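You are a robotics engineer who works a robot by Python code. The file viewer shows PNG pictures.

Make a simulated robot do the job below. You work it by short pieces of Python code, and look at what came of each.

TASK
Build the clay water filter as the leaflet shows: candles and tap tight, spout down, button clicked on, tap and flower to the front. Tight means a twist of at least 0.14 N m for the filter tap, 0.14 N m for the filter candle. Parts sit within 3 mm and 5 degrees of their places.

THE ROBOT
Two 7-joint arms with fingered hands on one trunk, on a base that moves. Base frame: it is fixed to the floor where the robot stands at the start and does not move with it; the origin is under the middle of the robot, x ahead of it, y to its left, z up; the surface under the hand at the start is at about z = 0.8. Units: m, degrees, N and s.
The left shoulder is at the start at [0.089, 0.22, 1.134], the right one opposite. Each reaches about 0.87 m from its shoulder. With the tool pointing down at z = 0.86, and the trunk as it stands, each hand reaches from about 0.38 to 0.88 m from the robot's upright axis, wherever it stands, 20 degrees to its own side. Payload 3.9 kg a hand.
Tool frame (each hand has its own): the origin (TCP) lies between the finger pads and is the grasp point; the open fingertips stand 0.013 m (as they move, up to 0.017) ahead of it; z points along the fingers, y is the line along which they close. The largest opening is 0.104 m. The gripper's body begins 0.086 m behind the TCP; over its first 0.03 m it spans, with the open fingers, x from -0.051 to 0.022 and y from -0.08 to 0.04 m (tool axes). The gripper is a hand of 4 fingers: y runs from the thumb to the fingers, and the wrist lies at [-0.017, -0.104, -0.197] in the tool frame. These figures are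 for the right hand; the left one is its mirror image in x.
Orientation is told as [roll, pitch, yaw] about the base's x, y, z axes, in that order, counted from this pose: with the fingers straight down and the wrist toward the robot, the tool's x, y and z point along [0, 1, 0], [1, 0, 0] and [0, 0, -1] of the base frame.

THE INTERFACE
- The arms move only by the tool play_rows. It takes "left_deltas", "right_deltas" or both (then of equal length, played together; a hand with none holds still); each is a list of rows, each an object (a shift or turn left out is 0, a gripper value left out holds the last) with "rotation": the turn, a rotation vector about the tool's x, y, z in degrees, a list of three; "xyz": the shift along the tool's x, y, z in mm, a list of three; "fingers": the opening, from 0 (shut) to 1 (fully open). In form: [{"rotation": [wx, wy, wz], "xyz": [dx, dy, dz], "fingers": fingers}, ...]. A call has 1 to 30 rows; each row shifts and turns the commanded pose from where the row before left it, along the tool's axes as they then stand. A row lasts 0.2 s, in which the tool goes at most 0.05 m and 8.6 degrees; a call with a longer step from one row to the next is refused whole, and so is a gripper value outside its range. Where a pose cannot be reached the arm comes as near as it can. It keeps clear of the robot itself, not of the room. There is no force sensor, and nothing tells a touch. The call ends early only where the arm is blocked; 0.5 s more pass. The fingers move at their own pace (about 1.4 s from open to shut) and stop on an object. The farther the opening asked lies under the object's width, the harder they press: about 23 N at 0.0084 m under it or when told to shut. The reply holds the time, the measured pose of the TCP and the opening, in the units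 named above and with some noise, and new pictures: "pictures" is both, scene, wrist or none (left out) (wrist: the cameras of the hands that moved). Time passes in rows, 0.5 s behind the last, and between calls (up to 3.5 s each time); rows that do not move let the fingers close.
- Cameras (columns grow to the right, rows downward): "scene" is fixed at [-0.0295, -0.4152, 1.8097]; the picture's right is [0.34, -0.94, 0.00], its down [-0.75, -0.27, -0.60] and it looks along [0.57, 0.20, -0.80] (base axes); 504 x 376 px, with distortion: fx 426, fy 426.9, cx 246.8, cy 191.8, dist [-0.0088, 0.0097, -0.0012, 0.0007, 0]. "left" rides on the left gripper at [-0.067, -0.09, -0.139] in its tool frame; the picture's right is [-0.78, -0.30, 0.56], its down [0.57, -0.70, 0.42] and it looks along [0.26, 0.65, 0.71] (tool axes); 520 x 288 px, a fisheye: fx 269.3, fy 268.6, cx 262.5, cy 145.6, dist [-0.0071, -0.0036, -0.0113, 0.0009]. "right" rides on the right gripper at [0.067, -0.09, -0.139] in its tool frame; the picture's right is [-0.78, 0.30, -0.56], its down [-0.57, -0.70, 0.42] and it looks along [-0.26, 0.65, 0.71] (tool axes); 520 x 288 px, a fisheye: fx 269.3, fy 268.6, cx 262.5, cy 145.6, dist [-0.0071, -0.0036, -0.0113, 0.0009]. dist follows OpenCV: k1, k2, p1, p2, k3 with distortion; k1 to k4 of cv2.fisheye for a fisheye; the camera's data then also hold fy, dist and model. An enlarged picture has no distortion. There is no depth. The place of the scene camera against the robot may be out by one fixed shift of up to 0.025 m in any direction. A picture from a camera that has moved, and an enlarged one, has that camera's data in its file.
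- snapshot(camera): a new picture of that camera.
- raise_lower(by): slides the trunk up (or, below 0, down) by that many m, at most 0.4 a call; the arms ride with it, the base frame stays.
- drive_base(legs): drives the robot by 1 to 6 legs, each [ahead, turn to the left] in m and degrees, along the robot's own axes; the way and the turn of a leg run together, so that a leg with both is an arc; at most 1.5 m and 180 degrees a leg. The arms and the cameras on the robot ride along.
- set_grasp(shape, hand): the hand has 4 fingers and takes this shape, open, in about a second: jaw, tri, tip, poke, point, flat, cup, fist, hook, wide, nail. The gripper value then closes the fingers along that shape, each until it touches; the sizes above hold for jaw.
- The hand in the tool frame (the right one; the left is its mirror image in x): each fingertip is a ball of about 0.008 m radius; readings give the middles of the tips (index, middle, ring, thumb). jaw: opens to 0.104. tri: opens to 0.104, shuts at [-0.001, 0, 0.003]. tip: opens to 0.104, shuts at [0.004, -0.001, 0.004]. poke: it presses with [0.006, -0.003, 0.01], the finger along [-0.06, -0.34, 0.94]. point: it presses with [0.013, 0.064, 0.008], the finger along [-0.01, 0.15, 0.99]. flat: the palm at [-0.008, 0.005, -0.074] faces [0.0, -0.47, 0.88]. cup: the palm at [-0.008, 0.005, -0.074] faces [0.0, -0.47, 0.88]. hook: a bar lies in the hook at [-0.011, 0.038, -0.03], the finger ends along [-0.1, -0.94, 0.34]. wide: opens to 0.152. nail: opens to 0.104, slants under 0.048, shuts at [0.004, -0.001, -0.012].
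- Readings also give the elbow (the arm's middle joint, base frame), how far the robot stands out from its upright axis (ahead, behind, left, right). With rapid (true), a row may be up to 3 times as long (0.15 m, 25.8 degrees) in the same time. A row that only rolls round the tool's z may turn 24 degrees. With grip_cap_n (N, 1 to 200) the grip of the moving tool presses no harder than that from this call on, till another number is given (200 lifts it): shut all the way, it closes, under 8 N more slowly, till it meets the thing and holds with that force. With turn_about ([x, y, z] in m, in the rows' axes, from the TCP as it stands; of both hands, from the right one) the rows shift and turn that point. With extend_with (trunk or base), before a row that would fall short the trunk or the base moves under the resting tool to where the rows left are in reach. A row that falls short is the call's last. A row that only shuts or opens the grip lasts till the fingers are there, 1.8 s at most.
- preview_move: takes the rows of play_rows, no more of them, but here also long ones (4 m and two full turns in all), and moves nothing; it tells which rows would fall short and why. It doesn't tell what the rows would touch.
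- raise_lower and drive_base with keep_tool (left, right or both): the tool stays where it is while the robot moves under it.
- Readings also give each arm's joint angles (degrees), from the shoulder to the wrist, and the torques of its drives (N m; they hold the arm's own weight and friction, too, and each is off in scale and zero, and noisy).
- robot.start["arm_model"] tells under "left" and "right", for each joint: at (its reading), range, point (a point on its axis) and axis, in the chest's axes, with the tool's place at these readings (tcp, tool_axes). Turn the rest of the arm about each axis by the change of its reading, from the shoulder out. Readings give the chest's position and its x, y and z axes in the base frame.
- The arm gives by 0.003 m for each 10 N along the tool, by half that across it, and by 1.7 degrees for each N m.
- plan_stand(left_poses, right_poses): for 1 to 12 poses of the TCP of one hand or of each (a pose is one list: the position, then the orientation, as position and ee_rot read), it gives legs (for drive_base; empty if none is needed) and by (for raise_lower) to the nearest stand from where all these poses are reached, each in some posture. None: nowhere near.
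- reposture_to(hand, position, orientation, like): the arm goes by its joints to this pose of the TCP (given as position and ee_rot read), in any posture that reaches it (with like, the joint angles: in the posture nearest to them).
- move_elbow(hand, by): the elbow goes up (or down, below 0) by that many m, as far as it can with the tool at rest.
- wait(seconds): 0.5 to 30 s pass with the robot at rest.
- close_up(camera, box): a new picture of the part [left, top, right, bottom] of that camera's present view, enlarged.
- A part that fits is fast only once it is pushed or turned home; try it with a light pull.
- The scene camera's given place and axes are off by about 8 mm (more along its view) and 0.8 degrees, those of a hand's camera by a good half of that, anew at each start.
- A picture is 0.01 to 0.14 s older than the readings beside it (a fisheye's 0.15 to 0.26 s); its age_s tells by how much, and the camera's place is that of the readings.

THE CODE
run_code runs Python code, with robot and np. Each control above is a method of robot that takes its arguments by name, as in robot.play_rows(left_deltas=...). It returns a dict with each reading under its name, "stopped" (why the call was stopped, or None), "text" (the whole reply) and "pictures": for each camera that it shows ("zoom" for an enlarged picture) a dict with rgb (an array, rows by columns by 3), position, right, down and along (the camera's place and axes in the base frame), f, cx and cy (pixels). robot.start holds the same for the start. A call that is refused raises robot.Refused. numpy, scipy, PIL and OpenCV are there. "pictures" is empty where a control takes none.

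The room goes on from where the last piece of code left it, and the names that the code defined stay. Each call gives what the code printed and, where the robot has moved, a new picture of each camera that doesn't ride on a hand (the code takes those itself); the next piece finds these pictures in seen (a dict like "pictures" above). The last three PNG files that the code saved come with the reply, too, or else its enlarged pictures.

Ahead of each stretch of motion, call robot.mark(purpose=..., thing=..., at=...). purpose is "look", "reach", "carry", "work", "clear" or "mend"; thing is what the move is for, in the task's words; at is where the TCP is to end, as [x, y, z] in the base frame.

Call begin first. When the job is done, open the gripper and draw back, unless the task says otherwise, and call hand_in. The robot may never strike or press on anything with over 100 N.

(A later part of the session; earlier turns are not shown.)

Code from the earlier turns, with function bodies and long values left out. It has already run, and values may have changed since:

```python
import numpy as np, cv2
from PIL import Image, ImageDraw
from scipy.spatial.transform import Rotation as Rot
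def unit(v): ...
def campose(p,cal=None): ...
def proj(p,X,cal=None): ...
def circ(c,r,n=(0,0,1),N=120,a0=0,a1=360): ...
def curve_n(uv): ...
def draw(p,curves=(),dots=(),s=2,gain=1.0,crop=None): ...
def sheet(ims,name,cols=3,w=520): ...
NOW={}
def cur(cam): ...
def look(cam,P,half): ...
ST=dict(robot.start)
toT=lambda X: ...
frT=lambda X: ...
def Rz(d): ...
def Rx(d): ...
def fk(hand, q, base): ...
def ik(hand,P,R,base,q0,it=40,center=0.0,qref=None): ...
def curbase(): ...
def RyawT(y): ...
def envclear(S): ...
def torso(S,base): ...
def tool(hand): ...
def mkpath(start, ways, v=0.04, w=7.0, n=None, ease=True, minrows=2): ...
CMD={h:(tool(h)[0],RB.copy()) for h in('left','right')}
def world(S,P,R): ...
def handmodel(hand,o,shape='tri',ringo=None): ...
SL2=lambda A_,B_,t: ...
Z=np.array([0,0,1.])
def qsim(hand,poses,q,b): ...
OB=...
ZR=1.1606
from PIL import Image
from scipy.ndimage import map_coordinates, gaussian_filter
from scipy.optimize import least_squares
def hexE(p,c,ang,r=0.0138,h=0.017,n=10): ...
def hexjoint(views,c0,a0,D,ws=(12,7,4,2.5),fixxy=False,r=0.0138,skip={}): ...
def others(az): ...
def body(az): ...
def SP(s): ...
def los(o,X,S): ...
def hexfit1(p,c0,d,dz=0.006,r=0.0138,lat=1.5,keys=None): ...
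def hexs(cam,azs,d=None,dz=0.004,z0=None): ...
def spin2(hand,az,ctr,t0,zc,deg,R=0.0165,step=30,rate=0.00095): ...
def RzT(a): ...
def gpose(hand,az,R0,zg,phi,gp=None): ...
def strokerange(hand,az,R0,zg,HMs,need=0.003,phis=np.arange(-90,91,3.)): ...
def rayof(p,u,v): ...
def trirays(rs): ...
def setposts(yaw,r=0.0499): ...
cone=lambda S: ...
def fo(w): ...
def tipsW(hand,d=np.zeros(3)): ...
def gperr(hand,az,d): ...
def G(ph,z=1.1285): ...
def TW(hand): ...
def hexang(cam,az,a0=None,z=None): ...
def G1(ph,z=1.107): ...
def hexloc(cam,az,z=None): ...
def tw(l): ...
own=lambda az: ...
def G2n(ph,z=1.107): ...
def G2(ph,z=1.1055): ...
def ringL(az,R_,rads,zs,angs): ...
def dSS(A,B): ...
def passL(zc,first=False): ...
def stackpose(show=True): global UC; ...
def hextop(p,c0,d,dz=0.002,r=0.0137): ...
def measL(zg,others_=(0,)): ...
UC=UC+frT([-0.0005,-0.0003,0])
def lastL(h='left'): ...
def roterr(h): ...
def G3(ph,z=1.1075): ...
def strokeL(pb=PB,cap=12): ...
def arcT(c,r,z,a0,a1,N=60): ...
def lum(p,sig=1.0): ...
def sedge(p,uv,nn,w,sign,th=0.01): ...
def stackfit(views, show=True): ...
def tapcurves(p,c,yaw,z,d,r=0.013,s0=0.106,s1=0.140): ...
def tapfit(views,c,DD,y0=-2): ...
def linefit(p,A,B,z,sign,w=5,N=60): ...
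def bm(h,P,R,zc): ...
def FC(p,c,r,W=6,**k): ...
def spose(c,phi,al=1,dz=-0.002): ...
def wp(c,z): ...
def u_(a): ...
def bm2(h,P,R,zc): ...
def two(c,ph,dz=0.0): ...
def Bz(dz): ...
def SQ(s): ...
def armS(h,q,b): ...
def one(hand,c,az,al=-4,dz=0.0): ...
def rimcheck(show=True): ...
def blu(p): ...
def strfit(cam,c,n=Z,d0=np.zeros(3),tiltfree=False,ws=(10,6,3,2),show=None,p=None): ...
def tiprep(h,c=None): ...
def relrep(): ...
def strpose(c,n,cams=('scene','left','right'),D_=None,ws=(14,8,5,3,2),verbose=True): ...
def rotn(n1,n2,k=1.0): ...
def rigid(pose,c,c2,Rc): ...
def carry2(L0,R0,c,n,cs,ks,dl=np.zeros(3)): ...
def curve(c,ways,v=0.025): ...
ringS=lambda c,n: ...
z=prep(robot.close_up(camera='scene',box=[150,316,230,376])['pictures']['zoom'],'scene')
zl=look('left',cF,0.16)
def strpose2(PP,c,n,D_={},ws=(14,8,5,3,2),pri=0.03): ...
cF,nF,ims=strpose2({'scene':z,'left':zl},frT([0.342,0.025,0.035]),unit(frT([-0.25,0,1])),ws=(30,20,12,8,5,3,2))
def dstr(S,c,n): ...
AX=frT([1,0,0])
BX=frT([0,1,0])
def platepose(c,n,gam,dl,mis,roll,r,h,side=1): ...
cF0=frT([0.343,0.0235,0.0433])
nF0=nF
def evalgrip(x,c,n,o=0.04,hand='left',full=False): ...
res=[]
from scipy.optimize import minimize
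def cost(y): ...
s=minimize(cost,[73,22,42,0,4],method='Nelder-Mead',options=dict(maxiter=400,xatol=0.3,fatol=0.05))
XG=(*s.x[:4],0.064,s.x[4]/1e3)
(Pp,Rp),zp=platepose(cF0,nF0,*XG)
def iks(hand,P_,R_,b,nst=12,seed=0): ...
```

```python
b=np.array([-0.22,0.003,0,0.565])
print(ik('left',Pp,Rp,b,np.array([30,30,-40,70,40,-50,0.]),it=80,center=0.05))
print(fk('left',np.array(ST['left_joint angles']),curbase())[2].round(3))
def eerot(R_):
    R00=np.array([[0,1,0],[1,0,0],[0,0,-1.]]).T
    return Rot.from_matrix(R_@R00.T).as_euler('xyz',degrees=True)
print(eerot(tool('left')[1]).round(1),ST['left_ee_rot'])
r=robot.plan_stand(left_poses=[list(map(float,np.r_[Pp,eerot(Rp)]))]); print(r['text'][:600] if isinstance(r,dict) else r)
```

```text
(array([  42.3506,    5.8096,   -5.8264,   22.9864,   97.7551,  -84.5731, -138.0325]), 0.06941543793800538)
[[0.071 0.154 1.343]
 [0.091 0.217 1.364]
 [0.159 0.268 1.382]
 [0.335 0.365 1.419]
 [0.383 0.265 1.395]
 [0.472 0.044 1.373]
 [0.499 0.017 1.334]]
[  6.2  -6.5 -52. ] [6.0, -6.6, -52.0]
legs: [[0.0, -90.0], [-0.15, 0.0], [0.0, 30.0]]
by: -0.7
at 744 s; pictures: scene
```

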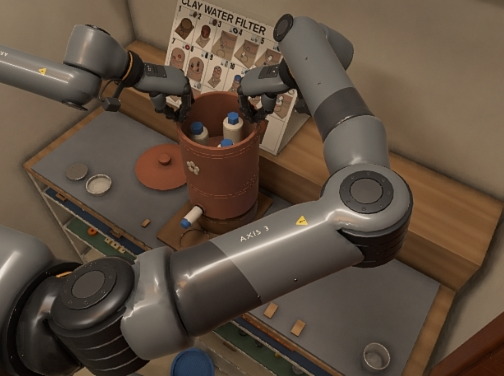

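```python
def arcpos(s,th,b=(-0.0019,0.0031,0.0)):
    t=np.radians(th); h=np.radians(b[2]); dx,dy=(s,0) if abs(t)<1e-6 else (s*np.sin(t)/t,s*(1-np.cos(t))/t)
    return np.array([b[0]+dx*np.cos(h)-dy*np.sin(h),b[1]+dx*np.sin(h)+dy*np.cos(h),b[2]+th])
print(fk('left',np.zeros(7),np.array([0,0,-30,0.56]))[2][1].round(3),fk('left',np.zeros(7),np.array([0,0,0,0.56]))[2][1].round(3))
def cost(y):
    x=(y[0],y[1],y[2],y[3],0.064,y[4]/1e3); e_=evalgrip(x,cF0,nF0)*1e3
    return max(0,14-e_[0])**2+max(0,22-e_[1])**2*0.5+max(0,4.5-e_[2])**2*8+0.5*y[2]+0.01*y[3]**2+0.004*y[1]**2
s=minimize(cost,[73,26,42,0,4],method='Nelder-Mead',options=dict(maxiter=400,xatol=0.3,fatol=0.05)); XG=(*s.x[:4],0.064,s.x[4]/1e3); print(np.round(XG,3),(evalgrip(XG,cF0,nF0)*1e3).round(1))
(Pp,Rp),zp=platepose(cF0,nF0,*XG); print(toT(Pp).round(3),'wrist',toT(Pp+Rp@[0.017,-0.104,-0.197]).round(3))
def iks(hand,P_,R_,b,nst=10,seed=0):
    rg=np.array(robot.start['arm_model'][hand]['range']); g=np.random.default_rng(seed); out=[]
    for k in range(nst):
        q0=np.array([20,30,-40,60,60,-60,-40.])+g.normal(size=7)*[25,20,40,15,60,20,70]; q0=np.clip(q0,rg[:,0]+5,rg[:,1]-5)
        q,e=ik(hand,P_,R_,b,q0,it=80,center=0.05)[:2]
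        if e<0.002:
            S=armS(hand,q,b); out.append((round(min((q-rg[:,0]).min(),(rg[:,1]-q).min())),np.round(q).astype(int).tolist(),'floor %.3f env %.3f torso %.3f'%((S[:,2]-S[:,3]).min(),envclear(S),torso(S,b)),toT(fk(hand,q,b)[2][3]).round(2).tolist()))
    return sorted(out,key=lambda t:-t[0])
for s_,th in ((0,0),(-0.08,-15),(-0.12,-30),(-0.15,-45)):
    b=np.r_[arcpos(s_,th),0.56]; print(s_,th,b.round(3)); [print('  ',o) for o in iks('left',Pp,Rp,b)[:3]]
```

```text
[0.172 0.158 0.56 ] [0.07  0.223 0.56 ]
[75.372 17.847 39.031  0.001  0.064  0.005] [12.9 21.5  4.4]
[0.359 0.088 0.045] wrist [0.347 0.307 0.087]
0 0 [-0.002  0.003  0.     0.56 ]
   (48, [34, 34, -97, 60, 6, 67, 4], 'floor 0.011 env -0.048 torso 0.134', [0.14, 0.4, 0.35])
   (37, [10, 22, -31, 69, 120, -78, -134], 'floor 0.011 env -0.048 torso 0.095', [0.06, 0.34, 0.29])
   (36, [12, 25, -37, 69, 125, -75, -136], 'floor 0.011 env -0.048 torso 0.103', [0.07, 0.36, 0.3])
-0.08 -15 [ -0.081   0.014 -15.      0.56 ]
   (44, [29, 41, -89, 55, 12, 71, 3], 'floor 0.011 env -0.048 torso 0.151', [0.14, 0.37, 0.36])
   (36, [10, 26, -20, 62, 125, -79, -136], 'floor 0.011 env -0.048 torso 0.116', [0.07, 0.33, 0.31])
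   (31, [12, 30, -27, 61, 133, -77, -139], 'floor 0.011 env -0.048 torso 0.126', [0.08, 0.34, 0.32])
-0.12 -30 [ -0.116   0.034 -30.      0.56 ]
   (43, [17, 50, -77, 58, 14, 72, 1], 'floor 0.011 env -0.048 torso 0.177', [0.15, 0.37, 0.37])
   (33, [1, 32, -10, 64, 131, -78, -139], 'floor 0.011 env -0.048 torso 0.141', [0.08, 0.34, 0.31])
   (29, [-1, 21, 7, 66, 113, -86, -133], 'floor 0.011 env -0.048 torso 0.109', [0.06, 0.3, 0.29])
-0.15 -45 [ -0.137   0.059 -45.      0.56 ]
   (42, [0, 54, -58, 60, 13, 73, 0], 'floor 0.011 env -0.048 torso 0.193', [0.15, 0.36, 0.37])
   (36, [23, 62, -101, 67, 47, 79, -16], 'floor 0.011 env -0.048 torso 0.205', [0.22, 0.34, 0.41])
   (30, [-10, 23, 18, 68, 119, -85, -134], 'floor 0.011 env -0.048 torso 0.120', [0.07, 0.3, 0.3])
at 744 s; pictures: none, as the robot has not moved
```

```python
def TS(S): return np.c_[S[:,:3]@AX,S[:,:3]@BX,S[:,2]]
def boxd(X,r,lo,hi): return (np.linalg.norm(np.maximum(0,np.maximum(np.array(lo)-X,X-np.array(hi))),axis=1)-r).min()
def room(S,b,skip=0):
    X=TS(S); r=S[:,3]; Rb=RzT(b[2]); Y=(S[:,:3]-np.r_[b[:2],0])@Rb
    return dict(floor=(S[:,2]-r).min(),bench=boxd(X,r,(0.41,-1,0),(1,1,0.83)),riser=boxd(X,r,(0.745,-1,0),(1,1,0.945)),wl=(0.665-X[:,1]-r).min(),wr=(X[:,1]+0.59-r).min(),pot=min(OB['pots'](S),OB['tap'](S)),base=boxd(Y,r,(-0.235,-0.235,0),(0.225,0.235,0.29)))
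def fullS(h,q,b,o=0.04):
    p,R_=fk(h,q,b)[:2]; return np.vstack([armS(h,q,b),world(handmodel(h,o),p,R_)])
def roomQ(h,Q,B,o=0.04):
    Rr=[room(fullS(h,q,b,o),b) for q,b in zip(Q,B)]; return {k:round(1e3*min(r_[k] for r_ in Rr)) for k in Rr[0] if min(r_[k] for r_ in Rr)<0.09}
def Rb_(psi): return RyawT(psi+14.3)
print(np.degrees(np.arctan2(AX[1],AX[0])))
b0=curbase(); zc0=b0[3]
Bdrive=[np.r_[arcpos(-0.12*t,-30*t),zc0] for t in np.linspace(0,1,6)]; b1=Bdrive[-1]; Bdown=[np.r_[b1[:3],z_] for z_ in np.linspace(zc0,0.56,9)]
for tl,pl in (((0.33,0.36,-0.36),-55),((0.33,0.33,-0.38),-70),((0.34,0.34,-0.33),-65)):
    eL=(np.array(tl)+[0,0,zc0],Rb_(pl)); P0,R0=CMD['left']
    pL_=mkpath(CMD['left'],[(P0+frT([-0.05,0.04,0.015]),R0),(frT([0.36,0.30,1.12]),SL2(R0,eL[1],0.6)),eL],v=0.045)
    sL=qsim('left',pL_,np.array(ST['left_joint angles']),b0); print(len(pL_),SQ(sL)); print('   ',roomQ('left',sL['Q'],[b0]*len(pL_)),roomQ('left',[sL['q']]*15,Bdrive+Bdown),toT(fk('left',sL['q'],b0)[2][3]).round(2))
for tr,pr in (((0.42,-0.24,-0.32),60),((0.40,-0.22,-0.36),65),((0.42,-0.22,-0.36),75)):
    eR=(np.array(tr)+[0,0,zc0],Rb_(pr)); P0,R0=CMD['right']
    pR_=mkpath(CMD['right'],[(P0+frT([-0.01,-0.06,0.015]),R0),(frT([0.55,-0.16,1.12]),SL2(R0,eR[1],0.5)),eR],v=0.045)
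    sR=qsim('right',pR_,np.array(ST['right_joint angles']),b0); print(len(pR_),SQ(sR)); print('   ',roomQ('right',sR['Q'],[b0]*len(pR_)),roomQ('right',[sR['q']]*15,Bdrive+Bdown),toT(fk('right',sR['q'],b0)[2][3]).round(2))
```

```text
-14.3
14 e0.007 m2 q6 40 dq57 env0.097 torso0.055 [-20, 13, 27, 132, 60, -103, -59]
    {'pot': 22} {'bench': 60, 'base': 7} [-0.09  0.28  1.07]
14 e0.000 m2 q6 39 dq37 env0.083 torso0.176 [-33, 53, 12, 130, 85, -71, -59]
    {'wl': 88, 'pot': 22} {'bench': 68} [-0.15  0.43  1.2 ]
14 e0.000 m2 q6 40 dq44 env0.088 torso0.101 [-21, 26, 24, 134, 72, -100, -56]
    {'pot': 22} {'bench': 58, 'base': 70} [-0.1   0.34  1.1 ]
10 e0.000 m7 q6 23 dq15 env0.083 torso0.209 [59, 102, -88, 137, 92, -23, -21]
    {'wr': 83, 'pot': 21} {'wr': 18, 'pot': 75} [ 0.25 -0.45  1.41]
11 e0.000 m8 q6 20 dq17 env0.085 torso0.194 [55, 97, -91, 136, 82, -20, -19]
    {'wr': 85, 'pot': 21} {'wr': 14, 'pot': 82, 'base': 76} [ 0.27 -0.45  1.39]
11 e0.000 m15 q6 28 dq9 env0.091 torso0.209 [59, 92, -88, 129, 105, -28, -44]
    {'pot': 21} {'wr': 15, 'pot': 63} [ 0.29 -0.44  1.38]
at 744 s; pictures: none, as the robot has not moved
```

```python
import inspect
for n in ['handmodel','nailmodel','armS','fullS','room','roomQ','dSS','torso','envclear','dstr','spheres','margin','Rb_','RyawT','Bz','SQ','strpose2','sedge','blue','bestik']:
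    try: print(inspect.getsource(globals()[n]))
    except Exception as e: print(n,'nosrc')
NOW.clear()
ims=[]
for cam in ['scene','left','right']:
    p=robot.snapshot(camera=cam)['pictures'][cam]
    im=Image.fromarray((255*np.clip(np.asarray(p['rgb'],float)/255*1.5,0,1)**0.8).astype(np.uint8)); im=im.resize((im.width*2,im.height*2),Image.BICUBIC); im.save(f'now_{cam}.png')
```

```text
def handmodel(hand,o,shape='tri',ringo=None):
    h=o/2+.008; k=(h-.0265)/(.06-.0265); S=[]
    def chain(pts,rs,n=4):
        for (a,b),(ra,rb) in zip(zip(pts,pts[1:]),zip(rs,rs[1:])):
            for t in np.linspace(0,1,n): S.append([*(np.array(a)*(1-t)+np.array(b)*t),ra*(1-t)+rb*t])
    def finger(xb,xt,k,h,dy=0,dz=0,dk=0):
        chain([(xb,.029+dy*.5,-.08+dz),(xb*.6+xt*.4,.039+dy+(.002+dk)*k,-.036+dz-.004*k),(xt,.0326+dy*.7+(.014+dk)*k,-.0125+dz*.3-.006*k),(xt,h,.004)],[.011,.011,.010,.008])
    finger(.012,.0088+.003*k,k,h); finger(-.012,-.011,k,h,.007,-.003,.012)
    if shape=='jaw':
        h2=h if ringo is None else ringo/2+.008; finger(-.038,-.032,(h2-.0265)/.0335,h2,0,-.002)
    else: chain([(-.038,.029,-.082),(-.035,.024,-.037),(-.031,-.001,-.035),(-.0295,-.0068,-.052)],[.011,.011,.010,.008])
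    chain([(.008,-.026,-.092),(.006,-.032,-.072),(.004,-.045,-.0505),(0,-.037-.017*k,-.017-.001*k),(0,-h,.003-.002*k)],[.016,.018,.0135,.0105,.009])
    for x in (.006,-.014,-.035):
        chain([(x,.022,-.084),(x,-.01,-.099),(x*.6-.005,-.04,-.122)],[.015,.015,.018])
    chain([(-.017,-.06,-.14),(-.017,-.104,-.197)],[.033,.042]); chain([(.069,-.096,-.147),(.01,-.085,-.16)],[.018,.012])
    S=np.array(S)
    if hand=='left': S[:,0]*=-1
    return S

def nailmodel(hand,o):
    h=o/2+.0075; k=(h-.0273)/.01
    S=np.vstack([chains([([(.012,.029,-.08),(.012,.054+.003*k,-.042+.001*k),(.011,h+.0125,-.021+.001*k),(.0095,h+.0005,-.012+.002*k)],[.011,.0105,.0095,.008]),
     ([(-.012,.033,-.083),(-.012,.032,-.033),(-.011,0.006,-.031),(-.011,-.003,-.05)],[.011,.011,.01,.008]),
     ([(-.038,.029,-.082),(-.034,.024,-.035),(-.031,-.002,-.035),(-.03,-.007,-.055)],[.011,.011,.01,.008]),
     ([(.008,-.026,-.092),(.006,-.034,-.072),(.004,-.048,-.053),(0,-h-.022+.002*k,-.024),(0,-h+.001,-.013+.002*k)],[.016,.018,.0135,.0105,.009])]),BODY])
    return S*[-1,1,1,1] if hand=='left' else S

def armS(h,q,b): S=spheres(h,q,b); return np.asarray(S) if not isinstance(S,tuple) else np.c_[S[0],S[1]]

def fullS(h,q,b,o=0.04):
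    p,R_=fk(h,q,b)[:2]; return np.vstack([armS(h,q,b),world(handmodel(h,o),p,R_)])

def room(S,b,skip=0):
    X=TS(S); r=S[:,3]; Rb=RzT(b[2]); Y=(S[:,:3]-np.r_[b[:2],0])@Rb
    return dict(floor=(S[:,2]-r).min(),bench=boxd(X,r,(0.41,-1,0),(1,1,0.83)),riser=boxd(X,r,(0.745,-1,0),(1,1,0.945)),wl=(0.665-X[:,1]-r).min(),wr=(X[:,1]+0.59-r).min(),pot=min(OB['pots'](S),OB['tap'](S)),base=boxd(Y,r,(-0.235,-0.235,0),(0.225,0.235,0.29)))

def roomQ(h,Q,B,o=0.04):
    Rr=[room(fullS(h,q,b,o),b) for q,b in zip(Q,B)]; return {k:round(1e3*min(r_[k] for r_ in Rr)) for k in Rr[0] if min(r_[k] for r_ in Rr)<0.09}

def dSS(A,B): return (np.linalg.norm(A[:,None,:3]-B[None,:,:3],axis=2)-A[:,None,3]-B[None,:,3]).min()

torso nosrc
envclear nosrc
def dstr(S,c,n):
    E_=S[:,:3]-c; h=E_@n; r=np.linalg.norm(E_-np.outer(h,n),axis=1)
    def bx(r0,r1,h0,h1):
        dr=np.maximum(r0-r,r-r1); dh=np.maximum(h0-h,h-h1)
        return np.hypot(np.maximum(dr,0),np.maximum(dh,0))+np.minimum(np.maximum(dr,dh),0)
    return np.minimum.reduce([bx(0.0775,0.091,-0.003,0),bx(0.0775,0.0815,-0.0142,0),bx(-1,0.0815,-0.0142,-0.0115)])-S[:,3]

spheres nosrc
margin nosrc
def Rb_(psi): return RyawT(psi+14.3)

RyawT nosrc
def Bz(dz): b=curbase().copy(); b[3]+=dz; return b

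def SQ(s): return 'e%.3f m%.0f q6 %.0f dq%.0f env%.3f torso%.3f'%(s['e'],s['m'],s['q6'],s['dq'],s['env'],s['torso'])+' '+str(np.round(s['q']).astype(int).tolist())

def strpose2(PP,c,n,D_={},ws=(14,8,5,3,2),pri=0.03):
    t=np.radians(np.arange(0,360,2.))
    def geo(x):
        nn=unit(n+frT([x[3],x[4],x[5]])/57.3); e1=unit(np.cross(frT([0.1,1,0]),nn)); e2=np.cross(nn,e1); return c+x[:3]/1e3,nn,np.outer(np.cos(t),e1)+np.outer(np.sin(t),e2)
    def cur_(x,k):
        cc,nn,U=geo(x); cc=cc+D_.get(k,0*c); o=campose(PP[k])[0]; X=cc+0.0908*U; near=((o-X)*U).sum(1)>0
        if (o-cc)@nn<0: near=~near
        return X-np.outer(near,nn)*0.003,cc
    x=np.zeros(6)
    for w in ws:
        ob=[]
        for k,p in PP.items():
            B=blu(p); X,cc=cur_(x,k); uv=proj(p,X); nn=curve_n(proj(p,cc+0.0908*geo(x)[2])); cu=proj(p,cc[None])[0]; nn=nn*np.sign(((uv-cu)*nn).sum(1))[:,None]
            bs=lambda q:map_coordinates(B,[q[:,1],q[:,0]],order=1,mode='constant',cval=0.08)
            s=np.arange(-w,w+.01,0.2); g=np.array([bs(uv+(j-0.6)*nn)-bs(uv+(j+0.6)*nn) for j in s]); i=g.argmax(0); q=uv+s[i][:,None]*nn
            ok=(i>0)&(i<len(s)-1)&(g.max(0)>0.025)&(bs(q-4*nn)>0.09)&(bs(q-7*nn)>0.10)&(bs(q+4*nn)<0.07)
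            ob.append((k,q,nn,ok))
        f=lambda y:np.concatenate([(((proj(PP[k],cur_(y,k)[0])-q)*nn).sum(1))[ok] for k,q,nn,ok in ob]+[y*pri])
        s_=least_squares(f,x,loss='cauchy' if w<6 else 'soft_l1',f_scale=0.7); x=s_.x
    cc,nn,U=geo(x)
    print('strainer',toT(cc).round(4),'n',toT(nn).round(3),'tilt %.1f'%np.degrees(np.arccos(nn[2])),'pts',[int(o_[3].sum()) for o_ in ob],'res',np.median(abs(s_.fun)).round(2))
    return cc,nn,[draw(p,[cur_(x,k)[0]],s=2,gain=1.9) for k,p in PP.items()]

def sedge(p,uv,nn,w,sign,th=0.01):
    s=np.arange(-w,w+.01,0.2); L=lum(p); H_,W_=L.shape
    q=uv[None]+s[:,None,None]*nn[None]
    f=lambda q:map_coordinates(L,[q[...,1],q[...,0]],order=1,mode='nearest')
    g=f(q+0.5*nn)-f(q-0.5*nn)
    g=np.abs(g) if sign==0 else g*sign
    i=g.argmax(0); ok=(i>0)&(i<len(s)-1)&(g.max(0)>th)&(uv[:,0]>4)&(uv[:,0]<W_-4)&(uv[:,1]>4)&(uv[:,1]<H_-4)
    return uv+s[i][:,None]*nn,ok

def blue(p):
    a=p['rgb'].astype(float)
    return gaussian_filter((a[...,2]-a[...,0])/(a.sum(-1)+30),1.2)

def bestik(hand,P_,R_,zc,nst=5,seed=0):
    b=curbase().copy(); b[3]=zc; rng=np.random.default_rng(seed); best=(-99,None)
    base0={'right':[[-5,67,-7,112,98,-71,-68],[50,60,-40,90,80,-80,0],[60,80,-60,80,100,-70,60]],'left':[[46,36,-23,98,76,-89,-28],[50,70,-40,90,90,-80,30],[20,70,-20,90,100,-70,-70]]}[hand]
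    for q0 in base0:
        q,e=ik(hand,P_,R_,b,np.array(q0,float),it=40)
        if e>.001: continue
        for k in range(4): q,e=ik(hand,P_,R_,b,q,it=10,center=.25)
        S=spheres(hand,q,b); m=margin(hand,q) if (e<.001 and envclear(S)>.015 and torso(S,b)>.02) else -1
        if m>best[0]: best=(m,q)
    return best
at 744 s; pictures: now_scene.png, now_left.png, now_right.png
```

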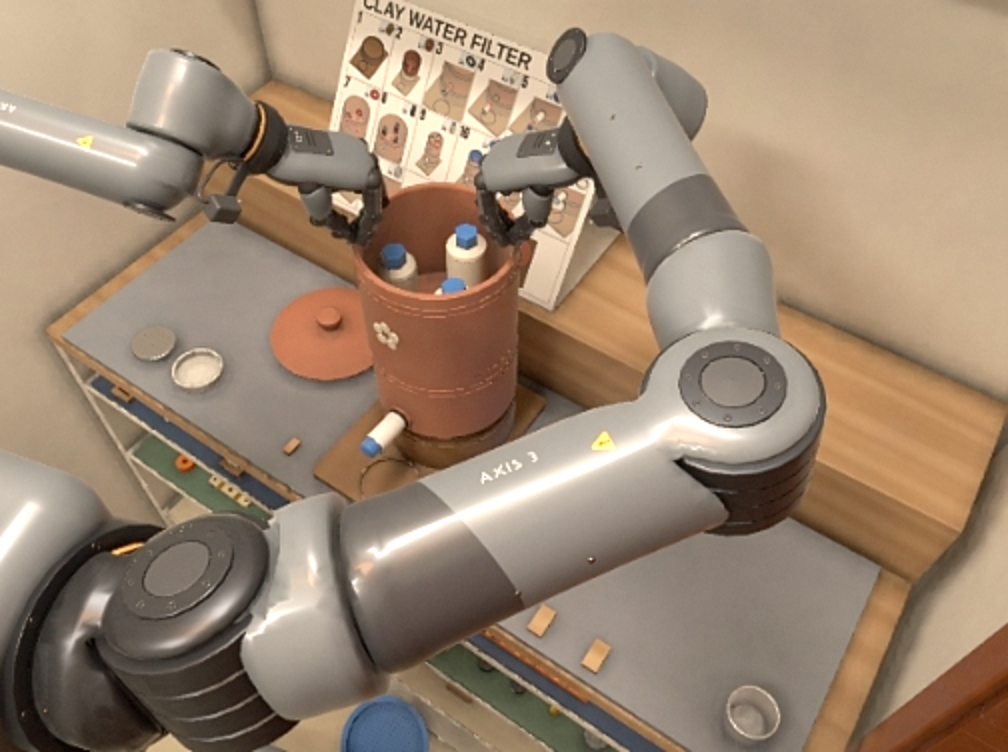

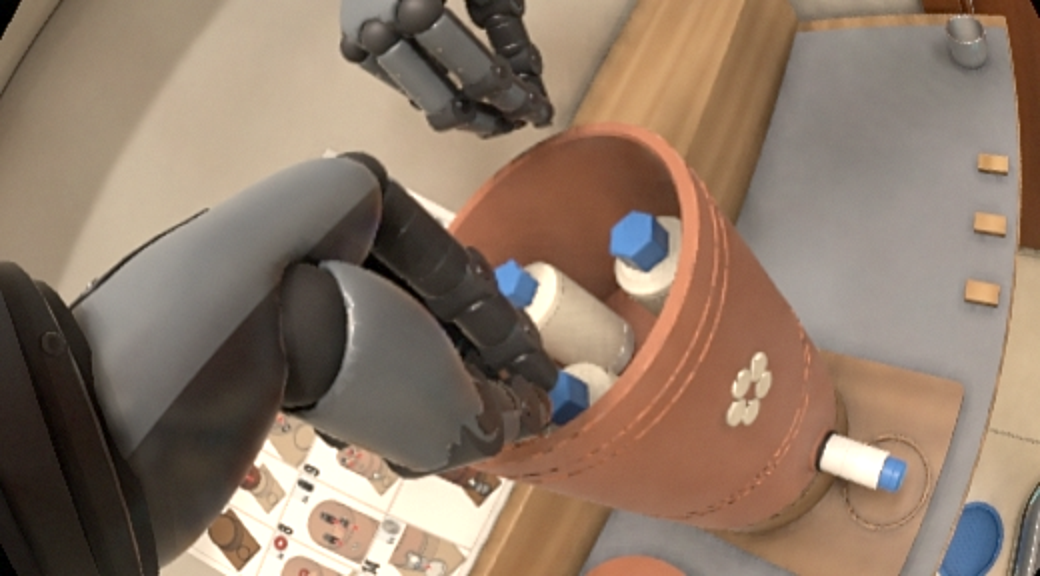

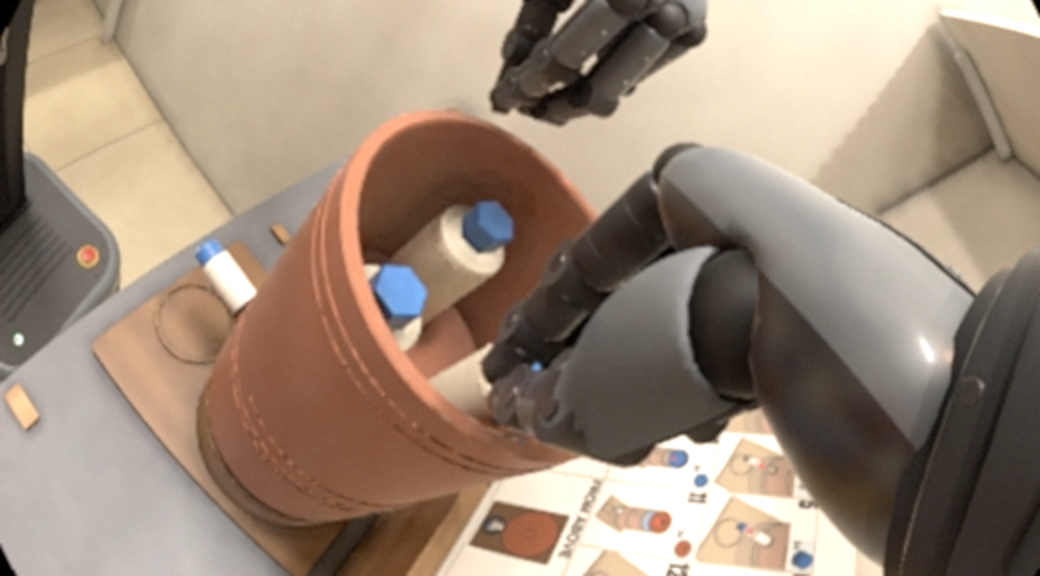

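```python
print(curbase(), XG, toT(cF0), toT(nF0))
(PpR,RpR),zpR=platepose(cF0,nF0,*XG,side=-1)
print('TCP',toT(PpR).round(3),'wrist',toT(PpR+RpR@np.array([-.017,-.104,-.197])).round(3),'zp',toT(zpR).round(2))
print(np.round(np.array([toT(RpR[:,i]) for i in range(3)]),2))
print('clear',evalgrip(XG,cF0,nF0,hand='right'))
for s,th in [(-0.12,0),(-0.16,0),(-0.2,0),(-0.16,-8),(-0.2,10)]:
    bb=arcpos(s,th); b=np.r_[bb,0.56]
    print(s,th,toT(np.r_[bb[:2],0]).round(3))
    for o in iks('right',PpR,RpR,b,nst=10)[:6]:
        print('   ',o, {k:round(v*1e3) for k,v in room(fullS('right',np.array(o[1],float),b),b).items() if v<0.09})
```

```text
[ 0.0008 -0.     -0.      1.3433] (np.float64(75.371949607721), np.float64(17.846514616696332), np.float64(39.03146187098241), np.float64(0.0011120664444550898), 0.064, np.float64(0.005161784689188792)) [0.343  0.0235 0.0433] [-0.3724 -0.0018  0.9281]
TCP [ 0.36  -0.04   0.045] wrist [ 0.349 -0.26   0.087] zp [0.05 1.   0.02]
[[-0.93  0.05 -0.37]
 [-0.26  0.63  0.73]
 [ 0.27  0.78 -0.57]]
clear [0.0129 0.0188 0.0044]
-0.12 0 [-0.119 -0.027  0.   ]
    (51, [21, 44, -78, 61, 14, 64, 1], 'floor 0.011 env 0.008 torso 0.161', [0.15, -0.37, 0.35]) {'floor': 10, 'bench': 10, 'base': 88}
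    (36, [4, 27, -14, 67, 127, -71, -136], 'floor 0.011 env -0.003 torso 0.121', [0.08, -0.33, 0.3]) {'floor': 14, 'bench': -7, 'base': 56}
    (36, [1, 16, 1, 69, 110, -79, -131], 'floor 0.011 env 0.002 torso 0.088', [0.06, -0.29, 0.28]) {'floor': 12, 'bench': 3, 'base': 13}
    (29, [5, 31, -20, 66, 135, -69, -139], 'floor 0.011 env -0.006 torso 0.132', [0.09, -0.35, 0.31]) {'floor': 11, 'bench': -4, 'base': 69}
    (27, [6, 32, -23, 66, 137, -68, -140], 'floor 0.011 env -0.007 torso 0.135', [0.1, -0.35, 0.31]) {'floor': 10, 'bench': -4, 'base': 72}
    (26, [6, 33, -23, 65, 138, -68, -141], 'floor 0.011 env -0.007 torso 0.136', [0.1, -0.35, 0.31]) {'floor': 8, 'bench': -5, 'base': 76}
-0.16 0 [-0.158 -0.037  0.   ]
    (47, [27, 39, -82, 50, 18, 68, 4], 'floor 0.011 env 0.008 torso 0.146', [0.14, -0.35, 0.35]) {'floor': 10, 'bench': 9}
    (35, [12, 25, -13, 56, 126, -74, -137], 'floor 0.011 env -0.004 torso 0.111', [0.08, -0.32, 0.31]) {'floor': 12, 'bench': -6, 'base': 47}
    (35, [10, 15, 2, 58, 109, -80, -133], 'floor 0.011 env 0.001 torso 0.084', [0.06, -0.29, 0.29]) {'floor': 10, 'bench': 1, 'base': 6}
    (31, [13, 28, -19, 55, 133, -72, -139], 'floor 0.011 env -0.006 torso 0.119', [0.09, -0.33, 0.31]) {'floor': 10, 'bench': -4, 'base': 59}
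    (27, [15, 30, -23, 55, 137, -71, -141], 'floor 0.011 env -0.007 torso 0.124', [0.1, -0.33, 0.32]) {'floor': 15, 'bench': -13, 'base': 66}
    (26, [15, 30, -24, 55, 138, -71, -141], 'floor 0.011 env -0.007 torso 0.125', [0.1, -0.33, 0.32]) {'floor': 14, 'bench': -10, 'base': 66}
-0.2 0 [-0.196 -0.047  0.   ]
    (33, [21, 15, 4, 42, 109, -82, -137], 'floor 0.011 env -0.004 torso 0.087', [0.08, -0.28, 0.31]) {'floor': 9, 'bench': -1, 'base': 5}
    (32, [23, 21, -12, 40, 124, -78, -140], 'floor 0.011 env -0.007 torso 0.104', [0.09, -0.3, 0.32]) {'floor': 10, 'bench': -6, 'base': 27}
    (30, [33, 30, -88, 32, 23, 75, 8], 'floor 0.011 env 0.008 torso 0.120', [0.12, -0.3, 0.34]) {'floor': 11, 'bench': 8, 'base': 52}
    (30, [24, 23, -17, 39, 131, -77, -142], 'floor 0.011 env -0.008 torso 0.109', [0.1, -0.3, 0.33]) {'floor': 11, 'bench': -8, 'base': 35}
    (29, [25, 25, -22, 38, 135, -76, -143], 'floor 0.011 env -0.009 torso 0.113', [0.1, -0.3, 0.33]) {'floor': 10, 'bench': -9, 'base': 43}
    (28, [25, 25, -22, 38, 136, -76, -143], 'floor 0.011 env -0.010 torso 0.113', [0.1, -0.3, 0.33]) {'floor': 11, 'bench': -9, 'base': 43}
-0.16 -8 [-0.16  -0.026  0.   ]
    (35, [35, 28, -92, 37, 20, 73, 7], 'floor 0.011 env 0.008 torso 0.117', [0.12, -0.31, 0.35]) {'floor': 9, 'bench': 11, 'base': 45}
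    (33, [22, 19, -17, 45, 123, -78, -139], 'floor 0.011 env -0.005 torso 0.092', [0.09, -0.3, 0.32]) {'floor': 10, 'bench': -4, 'base': 14}
    (33, [20, 12, -2, 46, 107, -82, -136], 'floor 0.011 env -0.002 torso 0.074', [0.07, -0.28, 0.31]) {'floor': 7, 'bench': 1, 'base': -14}
    (32, [24, 21, -22, 44, 128, -76, -140], 'floor 0.011 env -0.007 torso 0.098', [0.09, -0.3, 0.32]) {'floor': 14, 'bench': -11, 'base': 22}
    (30, [25, 23, -28, 43, 134, -75, -142], 'floor 0.011 env -0.008 torso 0.104', [0.1, -0.31, 0.33]) {'floor': 10, 'bench': -8, 'base': 30}
    (29, [25, 23, -29, 43, 135, -75, -142], 'floor 0.011 env -0.009 torso 0.105', [0.1, -0.31, 0.33]) {'floor': 10, 'bench': -6, 'base': 29}
-0.2 10 [-0.191 -0.063  0.   ]
    (47, [21, 43, -73, 49, 18, 68, 4], 'floor 0.011 env 0.008 torso 0.156', [0.14, -0.35, 0.35]) {'floor': 11, 'bench': 6}
    (36, [8, 18, 9, 57, 112, -79, -133], 'floor 0.011 env 0.000 torso 0.098', [0.07, -0.29, 0.29]) {'floor': 12, 'bench': -2, 'base': 25}
    (34, [9, 27, -6, 55, 129, -73, -138], 'floor 0.011 env -0.005 torso 0.124', [0.09, -0.32, 0.31]) {'floor': 12, 'bench': -7, 'base': 61}
    (31, [9, 29, -10, 55, 133, -72, -139], 'floor 0.011 env -0.006 torso 0.129', [0.09, -0.33, 0.31]) {'floor': 11, 'bench': -4, 'base': 67}
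    (28, [10, 31, -13, 54, 136, -71, -141], 'floor 0.011 env -0.007 torso 0.133', [0.1, -0.33, 0.32]) {'floor': 11, 'bench': -8, 'base': 74}
    (26, [10, 32, -14, 54, 138, -71, -141], 'floor 0.011 env -0.008 torso 0.135', [0.1, -0.33, 0.32]) {'floor': 13, 'bench': -9, 'base': 77}
at 744 s; pictures: none, as the robot has not moved
```

```python
b=curbase(); qR=np.array(ST['right_joint angles']); qL=np.array(ST['left_joint angles'])
S=armS('right',qR,b); print(len(S)); 
p_,R_,pts=fk('right',qR,b)[:3]
print(np.round(np.c_[(S[:,:3]-p_)@R_,S[:,3]],3))
print(np.round((np.array(pts)-p_)@R_,3))
NOW.clear(); p=cur('scene')
def drawS(p,S,s=2,gain=1.3):
    im=draw(p,[],s=s,gain=gain); d=ImageDraw.Draw(im); o,Rc=campose(p)
    for x in S:
        Y=(x[:3]-o)@Rc
        if Y[2]<0.05: continue
        v=unit(x[:3]-o); L=np.linalg.norm(x[:3]-o); rr=x[3]*L/np.sqrt(max(L*L-x[3]**2,1e-6))
        uv=proj(p,circ(x[:3],rr,v,30))*s+0.5*s-0.5
        d.line([tuple(u) for u in uv]+[tuple(uv[0])],fill='lime')
    return im
drawS(p,np.vstack([armS('right',qR,b),armS('left',qL,b)])).save('arms.png')
```

```text
19
[[ 0.492 -0.004 -0.228  0.055]
 [ 0.445 -0.058 -0.241  0.055]
 [ 0.398 -0.112 -0.254  0.055]
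 [ 0.351 -0.165 -0.267  0.055]
 [ 0.304 -0.219 -0.28   0.055]
 [ 0.245 -0.187 -0.27   0.038]
 [ 0.197 -0.161 -0.262  0.038]
 [ 0.15  -0.136 -0.255  0.038]
 [ 0.102 -0.11  -0.247  0.038]
 [ 0.054 -0.084 -0.239  0.038]
 [ 0.007 -0.059 -0.231  0.038]
 [-0.017 -0.104 -0.197  0.048]
 [-0.021 -0.113 -0.19   0.042]
 [-0.017 -0.071 -0.153  0.038]
 [-0.014 -0.03  -0.115  0.035]
 [-0.028  0.012 -0.092  0.025]
 [ 0.002  0.012 -0.092  0.025]
 [ 0.067 -0.09  -0.139  0.022]
 [ 0.    -0.052 -0.09   0.02 ]]
[[ 0.516  0.058 -0.208]
 [ 0.492 -0.004 -0.228]
 [ 0.443 -0.073 -0.245]
 [ 0.304 -0.219 -0.28 ]
 [ 0.198 -0.184 -0.268]
 [-0.017 -0.104 -0.197]
 [-0.017 -0.071 -0.153]]
at 744 s; pictures: arms.png
```

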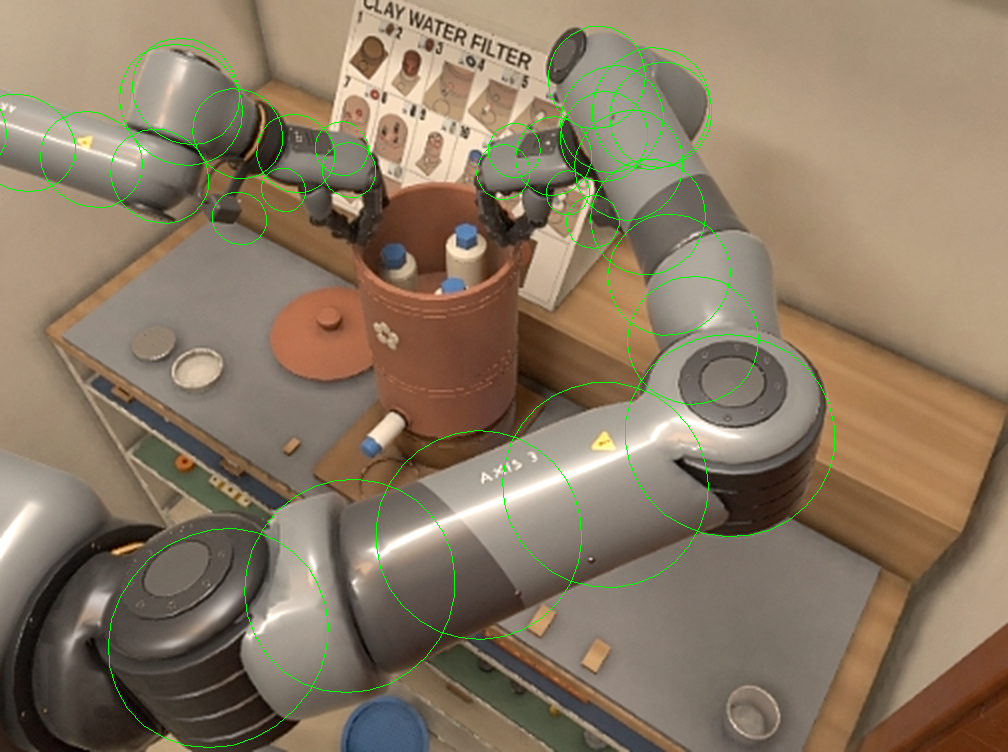

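```python
def scoop(c,n,gam,dl,mis,roll,r,h,side=1):
    eu=unit(Z-n*(Z@n)); el=np.cross(n,eu); el=el*np.sign(el@BX)*side
    dirn=lambda a:np.cos(np.radians(a))*eu+np.sin(np.radians(a))*el
    X=c+r*dirn(gam)+(h-0.0128)*n; z0=-dirn(gam+dl); y0=-n; x0=np.cross(y0,z0)
    R_=np.c_[x0,y0,z0]@Rz(roll*side)@Rx(-mis)
    return (X-R_@np.array([0,-0.001,0.0035]),R_),z0
HMc={}
def HMo(hand,o):
    k=(hand,round(o,4))
    if k not in HMc: HMc[k]=handmodel(hand,o)
    return HMc[k]
def evsc(x,c,n,o,hand,side,steep=0):
    (P_,R_),z0=scoop(c,n,*x,side); HM=HMo(hand,o); cl=[]
    d=unit(z0-n*np.tan(np.radians(steep)))
    for s in (0,0.008,0.016,0.024,0.032,0.045):
        S=world(HM,P_-d*s,R_); cl.append([(S[:,2]-S[:,3]).min(),(0.41-(S[:,:3]@AX+S[:,3])).min(),dstr(S,c,n).min()])
    return np.array(cl).min(0)
from scipy.optimize import minimize
res={}
for hand,side in [('left',1),('right',1)]:
  for o in (0.035,0.045,0.055):
    best=None
    for x0 in ([70,15,30,0,0.064,0.006],[60,35,30,0,0.066,0.008]):
        def f(y):
            x=[y[0],y[1],y[2],y[3],y[4]/1e3,y[5]/1e3]; c_=evsc(x,cF0,nF0,o,hand,side,y[6])*1e3
            return -min(c_[0]+3,c_[1]-6,c_[2])+0.1*max(0,y[2]-25)+0.08*abs(y[3])+0.05*max(0,abs(y[1])-15)+1.0*max(0,y[4]-65)+0.25*max(0,y[5]-6)
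        y0=np.array(x0+[0],float); y0[4:6]*=1e3
        r_=minimize(f,y0,method='Nelder-Mead',options=dict(maxfev=900,initial_simplex=np.vstack([y0,y0+np.diag([8,8,8,6,-3,3,6])])))
        if best is None or r_.fun<best.fun: best=r_
    y=best.x; x=[y[0],y[1],y[2],y[3],y[4]/1e3,y[5]/1e3]; res[hand,side,o]=(x,y[6])
    (P_,R_),z0=scoop(cF0,nF0,*x,side)
    print(hand,side,o,np.round(y,1),(evsc(x,cF0,nF0,o,hand,side,y[6])*1e3).round(1),'TCP',toT(P_).round(3),'wrist',toT(P_+R_@np.array([-.017*(1 if hand=='right' else -1),-.104,-.197])).round(3))
```

```text
left 1 0.035 [84.3 -8.3 30.8  0.  65.   4.4 14. ] [ 4.9 13.7  7.7] TCP [0.352 0.092 0.039] wrist [0.292 0.208 0.22 ]
left 1 0.045 [80.  -3.5 33.2 -0.3 65.   6.5 22.3] [ 6.4 15.   9. ] TCP [0.356 0.091 0.043] wrist [0.292 0.199 0.227]
left 1 0.055 [79.6  4.1 46.3 -2.6 65.   7.4  1. ] [ 7.9 21.6 10.9] TCP [0.355 0.091 0.044] wrist [0.275 0.152 0.244]
right 1 0.035 [80.4 15.  25.   1.3 65.   5.8  3.7] [ 4.9 13.9  7.9] TCP [0.355 0.091 0.041] wrist [0.288 0.226 0.206]
right 1 0.045 [72.1 33.5 25.7  1.5 65.   6.3  9.3] [ 5.6 14.6  8.6] TCP [0.362 0.089 0.045] wrist [0.273 0.219 0.203]
right 1 0.055 [77.4  8.6 45.2 16.4 65.   5.8 11.2] [ 8.3 17.3 11.3] TCP [0.358 0.09  0.044] wrist [0.243 0.157 0.223]
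at 744 s; pictures: none, as the robot has not moved
```

```python
XS=[79,0,32,0,0.065,0.0062]; STEEP=18
print((evsc(XS,cF0,nF0,0.045,'left',1,STEEP)*1e3).round(1))
(Ps,Rs),zs=scoop(cF0,nF0,*XS,1)
print(toT(Ps).round(3),eerot(Rs).round(0))
for s,zc in [(-0.14,0.66),(-0.14,0.60),(-0.11,0.66)]:
    b=np.r_[arcpos(s,0),zc]; print(s,zc)
    for o in iks('left',Ps,Rs,b,nst=14)[:7]:
        print('   ',o, {k:round(v*1e3) for k,v in room(fullS('left',np.array(o[1],float),b),b).items() if v<0.09})
# placing
def placepose(az,mis,off=0.045,r=0.065,dz=0.0):
    u=frT([np.cos(np.radians(az)),np.sin(np.radians(az)),0]); c=np.r_[UC[:2],ZR+0.0142+dz]+off*u
    X=c+r*u-0.0128*Z; z0=-u; y0=-Z; R_=np.c_[np.cross(y0,z0),y0,z0]@Rx(-mis)
    return X-R_@np.array([0,-0.001,0.0035]),R_
for az in (110,135,160):
  for mis in (5,30):
    P_,R_=placepose(az,mis)
    for zc in (1.34,):
        b=np.r_[arcpos(0,0),zc]; print(az,mis,zc,toT(P_).round(3))
        for o in iks('left',P_,R_,b,nst=10)[:3]: print('   ',o)
```

```text
[ 5.9 15.9  7.7]
[0.357 0.091 0.043] [-34.  49.  38.]
-0.14 0.66
    (47, [39, 24, -84, 63, 60, -26, 114], 'floor 0.050 env -0.035 torso 0.109', [0.05, 0.32, 0.45]) {'floor': 12, 'bench': 9}
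    (46, [48, 25, -101, 64, 64, -17, 126], 'floor 0.050 env -0.035 torso 0.120', [0.08, 0.32, 0.48]) {'floor': 11, 'bench': 11}
    (42, [50, 25, -105, 64, 64, -15, 129], 'floor 0.050 env -0.035 torso 0.121', [0.08, 0.32, 0.49]) {'floor': 9, 'bench': 12}
    (41, [26, 18, -60, 61, 49, -38, 99], 'floor 0.050 env -0.035 torso 0.080', [0.01, 0.29, 0.41]) {'floor': 4, 'bench': 15, 'base': 54}
    (37, [22, 14, -51, 60, 45, -42, 93], 'floor 0.050 env -0.035 torso 0.066', [-0.0, 0.27, 0.4]) {'floor': 2, 'bench': 17, 'base': 42}
    (31, [18, 8, -39, 59, 37, -47, 85], 'floor 0.050 env -0.035 torso 0.042', [-0.02, 0.24, 0.39]) {'floor': 5, 'bench': 17, 'base': 33}
    (22, [15, -1, -23, 56, 27, -51, 76], 'floor 0.050 env -0.035 torso 0.013', [-0.02, 0.2, 0.39]) {'floor': 2, 'bench': 17, 'base': 27}
-0.14 0.6
    (49, [24, 26, -58, 78, 45, -46, 107], 'floor 0.050 env -0.035 torso 0.105', [-0.01, 0.33, 0.36]) {'floor': 2, 'bench': 16, 'base': 26}
    (48, [40, 34, -83, 80, 53, -32, 124], 'floor 0.050 env -0.035 torso 0.138', [0.04, 0.36, 0.42]) {'floor': 5, 'bench': 16, 'base': 75}
    (43, [19, 20, -49, 77, 40, -51, 100], 'floor 0.050 env -0.035 torso 0.085', [-0.03, 0.3, 0.34]) {'floor': 3, 'bench': 16, 'base': -1}
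    (39, [49, 35, -95, 80, 54, -25, 133], 'floor 0.050 env -0.035 torso 0.146', [0.07, 0.37, 0.44]) {'floor': 12, 'bench': 9}
    (37, [50, 35, -98, 80, 54, -24, 135], 'floor 0.050 env -0.035 torso 0.147', [0.07, 0.37, 0.45]) {'floor': 3, 'bench': 15}
    (34, [13, 11, -36, 76, 32, -58, 90], 'floor 0.050 env -0.035 torso 0.053', [-0.04, 0.26, 0.33]) {'floor': 5, 'bench': 17, 'base': -20}
    (23, [10, 0, -23, 74, 23, -62, 80], 'floor 0.050 env -0.035 torso 0.017', [-0.05, 0.21, 0.32]) {'floor': 12, 'bench': 12, 'base': -25}
-0.11 0.66
    (51, [34, 28, -82, 70, 49, -28, 120], 'floor 0.050 env -0.035 torso 0.114', [0.05, 0.34, 0.44]) {'floor': 8, 'bench': 10, 'base': 69}
    (45, [38, 29, -90, 70, 50, -23, 127], 'floor 0.050 env -0.035 torso 0.120', [0.07, 0.35, 0.46]) {'floor': 4, 'bench': 14, 'base': 72}
    (44, [22, 21, -61, 69, 44, -38, 104], 'floor 0.050 env -0.035 torso 0.088', [0.01, 0.31, 0.41]) {'floor': 10, 'bench': 11, 'base': 35}
    (39, [16, 16, -50, 68, 39, -43, 96], 'floor 0.050 env -0.035 torso 0.069', [-0.01, 0.29, 0.39]) {'floor': 6, 'bench': 16, 'base': 18}
    (39, [42, 29, -96, 70, 49, -20, 133], 'floor 0.050 env -0.035 torso 0.124', [0.08, 0.35, 0.47]) {'floor': 8, 'bench': 11, 'base': 81}
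    (31, [12, 8, -37, 66, 32, -48, 87], 'floor 0.050 env -0.035 torso 0.043', [-0.02, 0.25, 0.38]) {'floor': 10, 'bench': 9, 'base': 11}
    (22, [8, -1, -24, 64, 24, -53, 77], 'floor 0.050 env -0.035 torso 0.010', [-0.02, 0.21, 0.38]) {'floor': 2, 'bench': 17, 'base': 3}
110 5 1.34 [0.579 0.141 1.161]
    (34, [84, 62, -85, 102, 130, -38, 131], 'floor 1.132 env 0.138 torso 0.195', [0.2, 0.47, 1.39])
    (33, [70, 61, -69, 103, 116, -45, 139], 'floor 1.132 env 0.129 torso 0.199', [0.19, 0.48, 1.34])
    (30, [87, 62, -88, 102, 134, -37, 129], 'floor 1.132 env 0.141 torso 0.193', [0.21, 0.46, 1.4])
110 30 1.34 [0.579 0.141 1.163]
    (27, [116, 49, -115, 98, 137, -44, 141], 'floor 1.174 env 0.223 torso 0.144', [0.24, 0.38, 1.51])
    (17, [91, 55, -84, 101, 109, -60, 155], 'floor 1.173 env 0.167 torso 0.181', [0.23, 0.44, 1.41])
    (16, [86, 55, -78, 101, 105, -63, 156], 'floor 1.173 env 0.163 torso 0.184', [0.23, 0.44, 1.39])
135 5 1.34 [0.538 0.115 1.161]
    (15, [65, 67, -77, 129, 54, -34, -148], 'floor 1.132 env 0.110 torso 0.198', [0.16, 0.49, 1.33])
    (11, [45, 57, -54, 129, 55, -49, -161], 'floor 1.132 env 0.122 torso 0.189', [0.15, 0.48, 1.25])
    (10, [133, 44, -137, 125, 148, 14, 160], 'floor 1.132 env 0.268 torso 0.116', [0.22, 0.34, 1.57])
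135 30 1.34 [0.538 0.115 1.163]
    (15, [80, 58, -75, 121, 83, -63, -157], 'floor 1.174 env 0.147 torso 0.191', [0.22, 0.46, 1.37])
    (15, [81, 58, -75, 121, 83, -63, -157], 'floor 1.173 env 0.147 torso 0.191', [0.22, 0.46, 1.38])
    (7, [51, 39, -44, 119, 64, -91, -165], 'floor 1.167 env 0.184 torso 0.164', [0.21, 0.42, 1.22])
160 5 1.34 [0.511 0.074 1.161]
    (12, [41, 38, -62, 132, 17, -76, -125], 'floor 1.119 env 0.189 torso 0.127', [0.18, 0.42, 1.17])
    (10, [59, 49, -77, 134, 22, -67, -108], 'floor 1.132 env 0.156 torso 0.140', [0.21, 0.45, 1.27])
    (10, [61, 50, -78, 134, 22, -67, -107], 'floor 1.132 env 0.155 torso 0.141', [0.21, 0.45, 1.27])
160 30 1.34 [0.511 0.074 1.163]
    (20, [57, 34, -55, 124, 53, -95, -126], 'floor 1.173 env 0.212 torso 0.155', [0.24, 0.39, 1.23])
    (18, [77, 46, -72, 126, 65, -78, -117], 'floor 1.173 env 0.184 torso 0.177', [0.25, 0.42, 1.34])
    (18, [55, 32, -54, 124, 51, -97, -127], 'floor 1.166 env 0.218 torso 0.150', [0.24, 0.39, 1.22])
at 744 s; pictures: none, as the robot has not moved
```

```python
SD=-0.13; ZC=0.63
b0=curbase(); b1=b0.copy(); b1[0]+=SD; b2=b1.copy(); b2[3]=ZC
shift=np.array([SD,0,ZC-b0[3]])
qL=np.array(ST['left_joint angles']); qR=np.array(ST['right_joint angles'])
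Ltrav=(frT([0.295,0.165,0.29])-shift,Rs)
print(toT(Ltrav[0]))
pL=mkpath(CMD['left'],[(frT([0.495,0.135,1.195]),SL2(CMD['left'][1],Rs,0.22)),Ltrav],v=0.03,w=7)
sL=qsim('left',pL,qL,b0); print(len(pL),SQ(sL),roomQ('left',sL['Q'],[b0]*len(sL['Q'])))
Bs=[b0+(b1-b0)*t for t in np.linspace(0,1,4)]+[b1+(b2-b1)*t for t in np.linspace(0,1,12)]
print(' ride',roomQ('left',[sL['q']]*len(Bs),Bs,0.045))
def campos(hand,P_,R_): return P_+R_@np.array([0.067 if hand=='right' else -0.067,-0.09,-0.139])
def campx(hand,P_,R_,X):
    sx=1 if hand=='right' else -1
    rt=np.array([-0.78,0.30*sx,-0.56*sx]); dn=np.array([-0.57*sx,-0.70,0.42]); al=np.array([-0.26*sx,0.65,0.71])
    Y=(np.atleast_2d(X)-campos(hand,P_,R_))@R_@np.c_[rt,dn,al]; th=np.arctan2(np.hypot(Y[:,0],Y[:,1]),Y[:,2]); k=th/np.hypot(Y[:,0],Y[:,1])
    return np.c_[262.5+269.3*k*Y[:,0],145.6+268.6*k*Y[:,1]]
def vis(hand,P_,R_,X,o,extra=None):
    uv=campx(hand,P_,R_,X); ins=(uv[:,0]>5)&(uv[:,0]<515)&(uv[:,1]>5)&(uv[:,1]<283)
    S=world(HMo(hand,o)[:-4],P_,R_); S=S if extra is None else np.vstack([S,extra]); c_=campos(hand,P_,R_)
    fr=np.array([los(c_,x,S)>0 for x in X]); return ins.mean().round(2),(ins&fr).mean().round(2),uv.mean(0).round()
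rimF=circ(cF0,0.091,nF0,36)
print('left view',vis('left',Ltrav[0]+shift,Rs,rimF,0.045))
for Pr,psi in [((0.42,-0.20,1.12),90),((0.42,-0.20,1.12),70),((0.42,-0.2,1.12),50),((0.40,-0.17,1.08),75),((0.42,-0.16,1.05),60)]:
    Rtrav=(frT(Pr),Rb_(psi))
    pR=mkpath(CMD['right'],[(frT([0.59,-0.10,1.20]),SL2(CMD['right'][1],Rtrav[1],0.2)),Rtrav],n=len(pL))
    sR=qsim('right',pR,qR,b0); print(Pr,psi,SQ(sR),roomQ('right',sR['Q'],[b0]*len(sR['Q'])),' ride',roomQ('right',[sR['q']]*len(Bs),Bs,0.0))
    SR=fullS('right',sR['q'],b2,0.0); osc=campose(cur('scene'))[0]
    print('     view',vis('right',Rtrav[0]+shift,Rtrav[1],rimF,0.0),'scene free',np.mean([los(osc,x,SR)>0 for x in rimF]).round(2))
```

```text
[0.421  0.1971 1.0033]
20 e0.000 m6 q6 39 dq5 env0.089 torso0.183 [55, 77, -85, 130, 63, -39, 133] {'pot': 22}
 ride {'bench': 76}
left view (np.float64(1.0), np.float64(0.94), array([313., 179.]))
(0.42, -0.2, 1.12) 90 e0.000 m10 q6 57 dq3 env0.076 torso0.209 [66, 119, -75, 134, 140, -57, -78] {'wr': 76, 'pot': 21}  ride {'bench': 26, 'wr': 44}
     view (np.float64(1.0), np.float64(0.58), array([242., 183.])) scene free 1.0
(0.42, -0.2, 1.12) 70 e0.000 m3 q6 44 dq3 env0.076 torso0.209 [67, 126, -79, 141, 136, -44, -61] {'wr': 76, 'pot': 21}  ride {'bench': 62, 'wr': 45}
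     view (np.float64(1.0), np.float64(0.92), array([216., 155.])) scene free 1.0
(0.42, -0.2, 1.12) 50 e0.005 m2 q6 24 dq29 env0.076 torso0.183 [20, 139, -36, 142, 162, -24, -63] {'wr': 76, 'pot': 21}  ride {'bench': 53}
     view (np.float64(1.0), np.float64(1.0), array([182., 134.])) scene free 1.0
(0.4, -0.17, 1.08) 75 e0.000 m2 q6 33 dq24 env0.076 torso0.209 [22, 123, -39, 142, 142, -33, -67] {'wr': 76, 'pot': 21}  ride {'bench': 72, 'wr': 63}
     view (np.float64(1.0), np.float64(0.67), array([234., 170.])) scene free 1.0
(0.42, -0.16, 1.05) 60 e0.000 m2 q6 16 dq30 env0.077 torso0.189 [-8, 124, -16, 142, 130, -16, -46] {'wr': 77, 'pot': 21}  ride {'bench': 61, 'wr': 76}
     view (np.float64(1.0), np.float64(1.0), array([209., 145.])) scene free 1.0
at 744 s; pictures: none, as the robot has not moved
```

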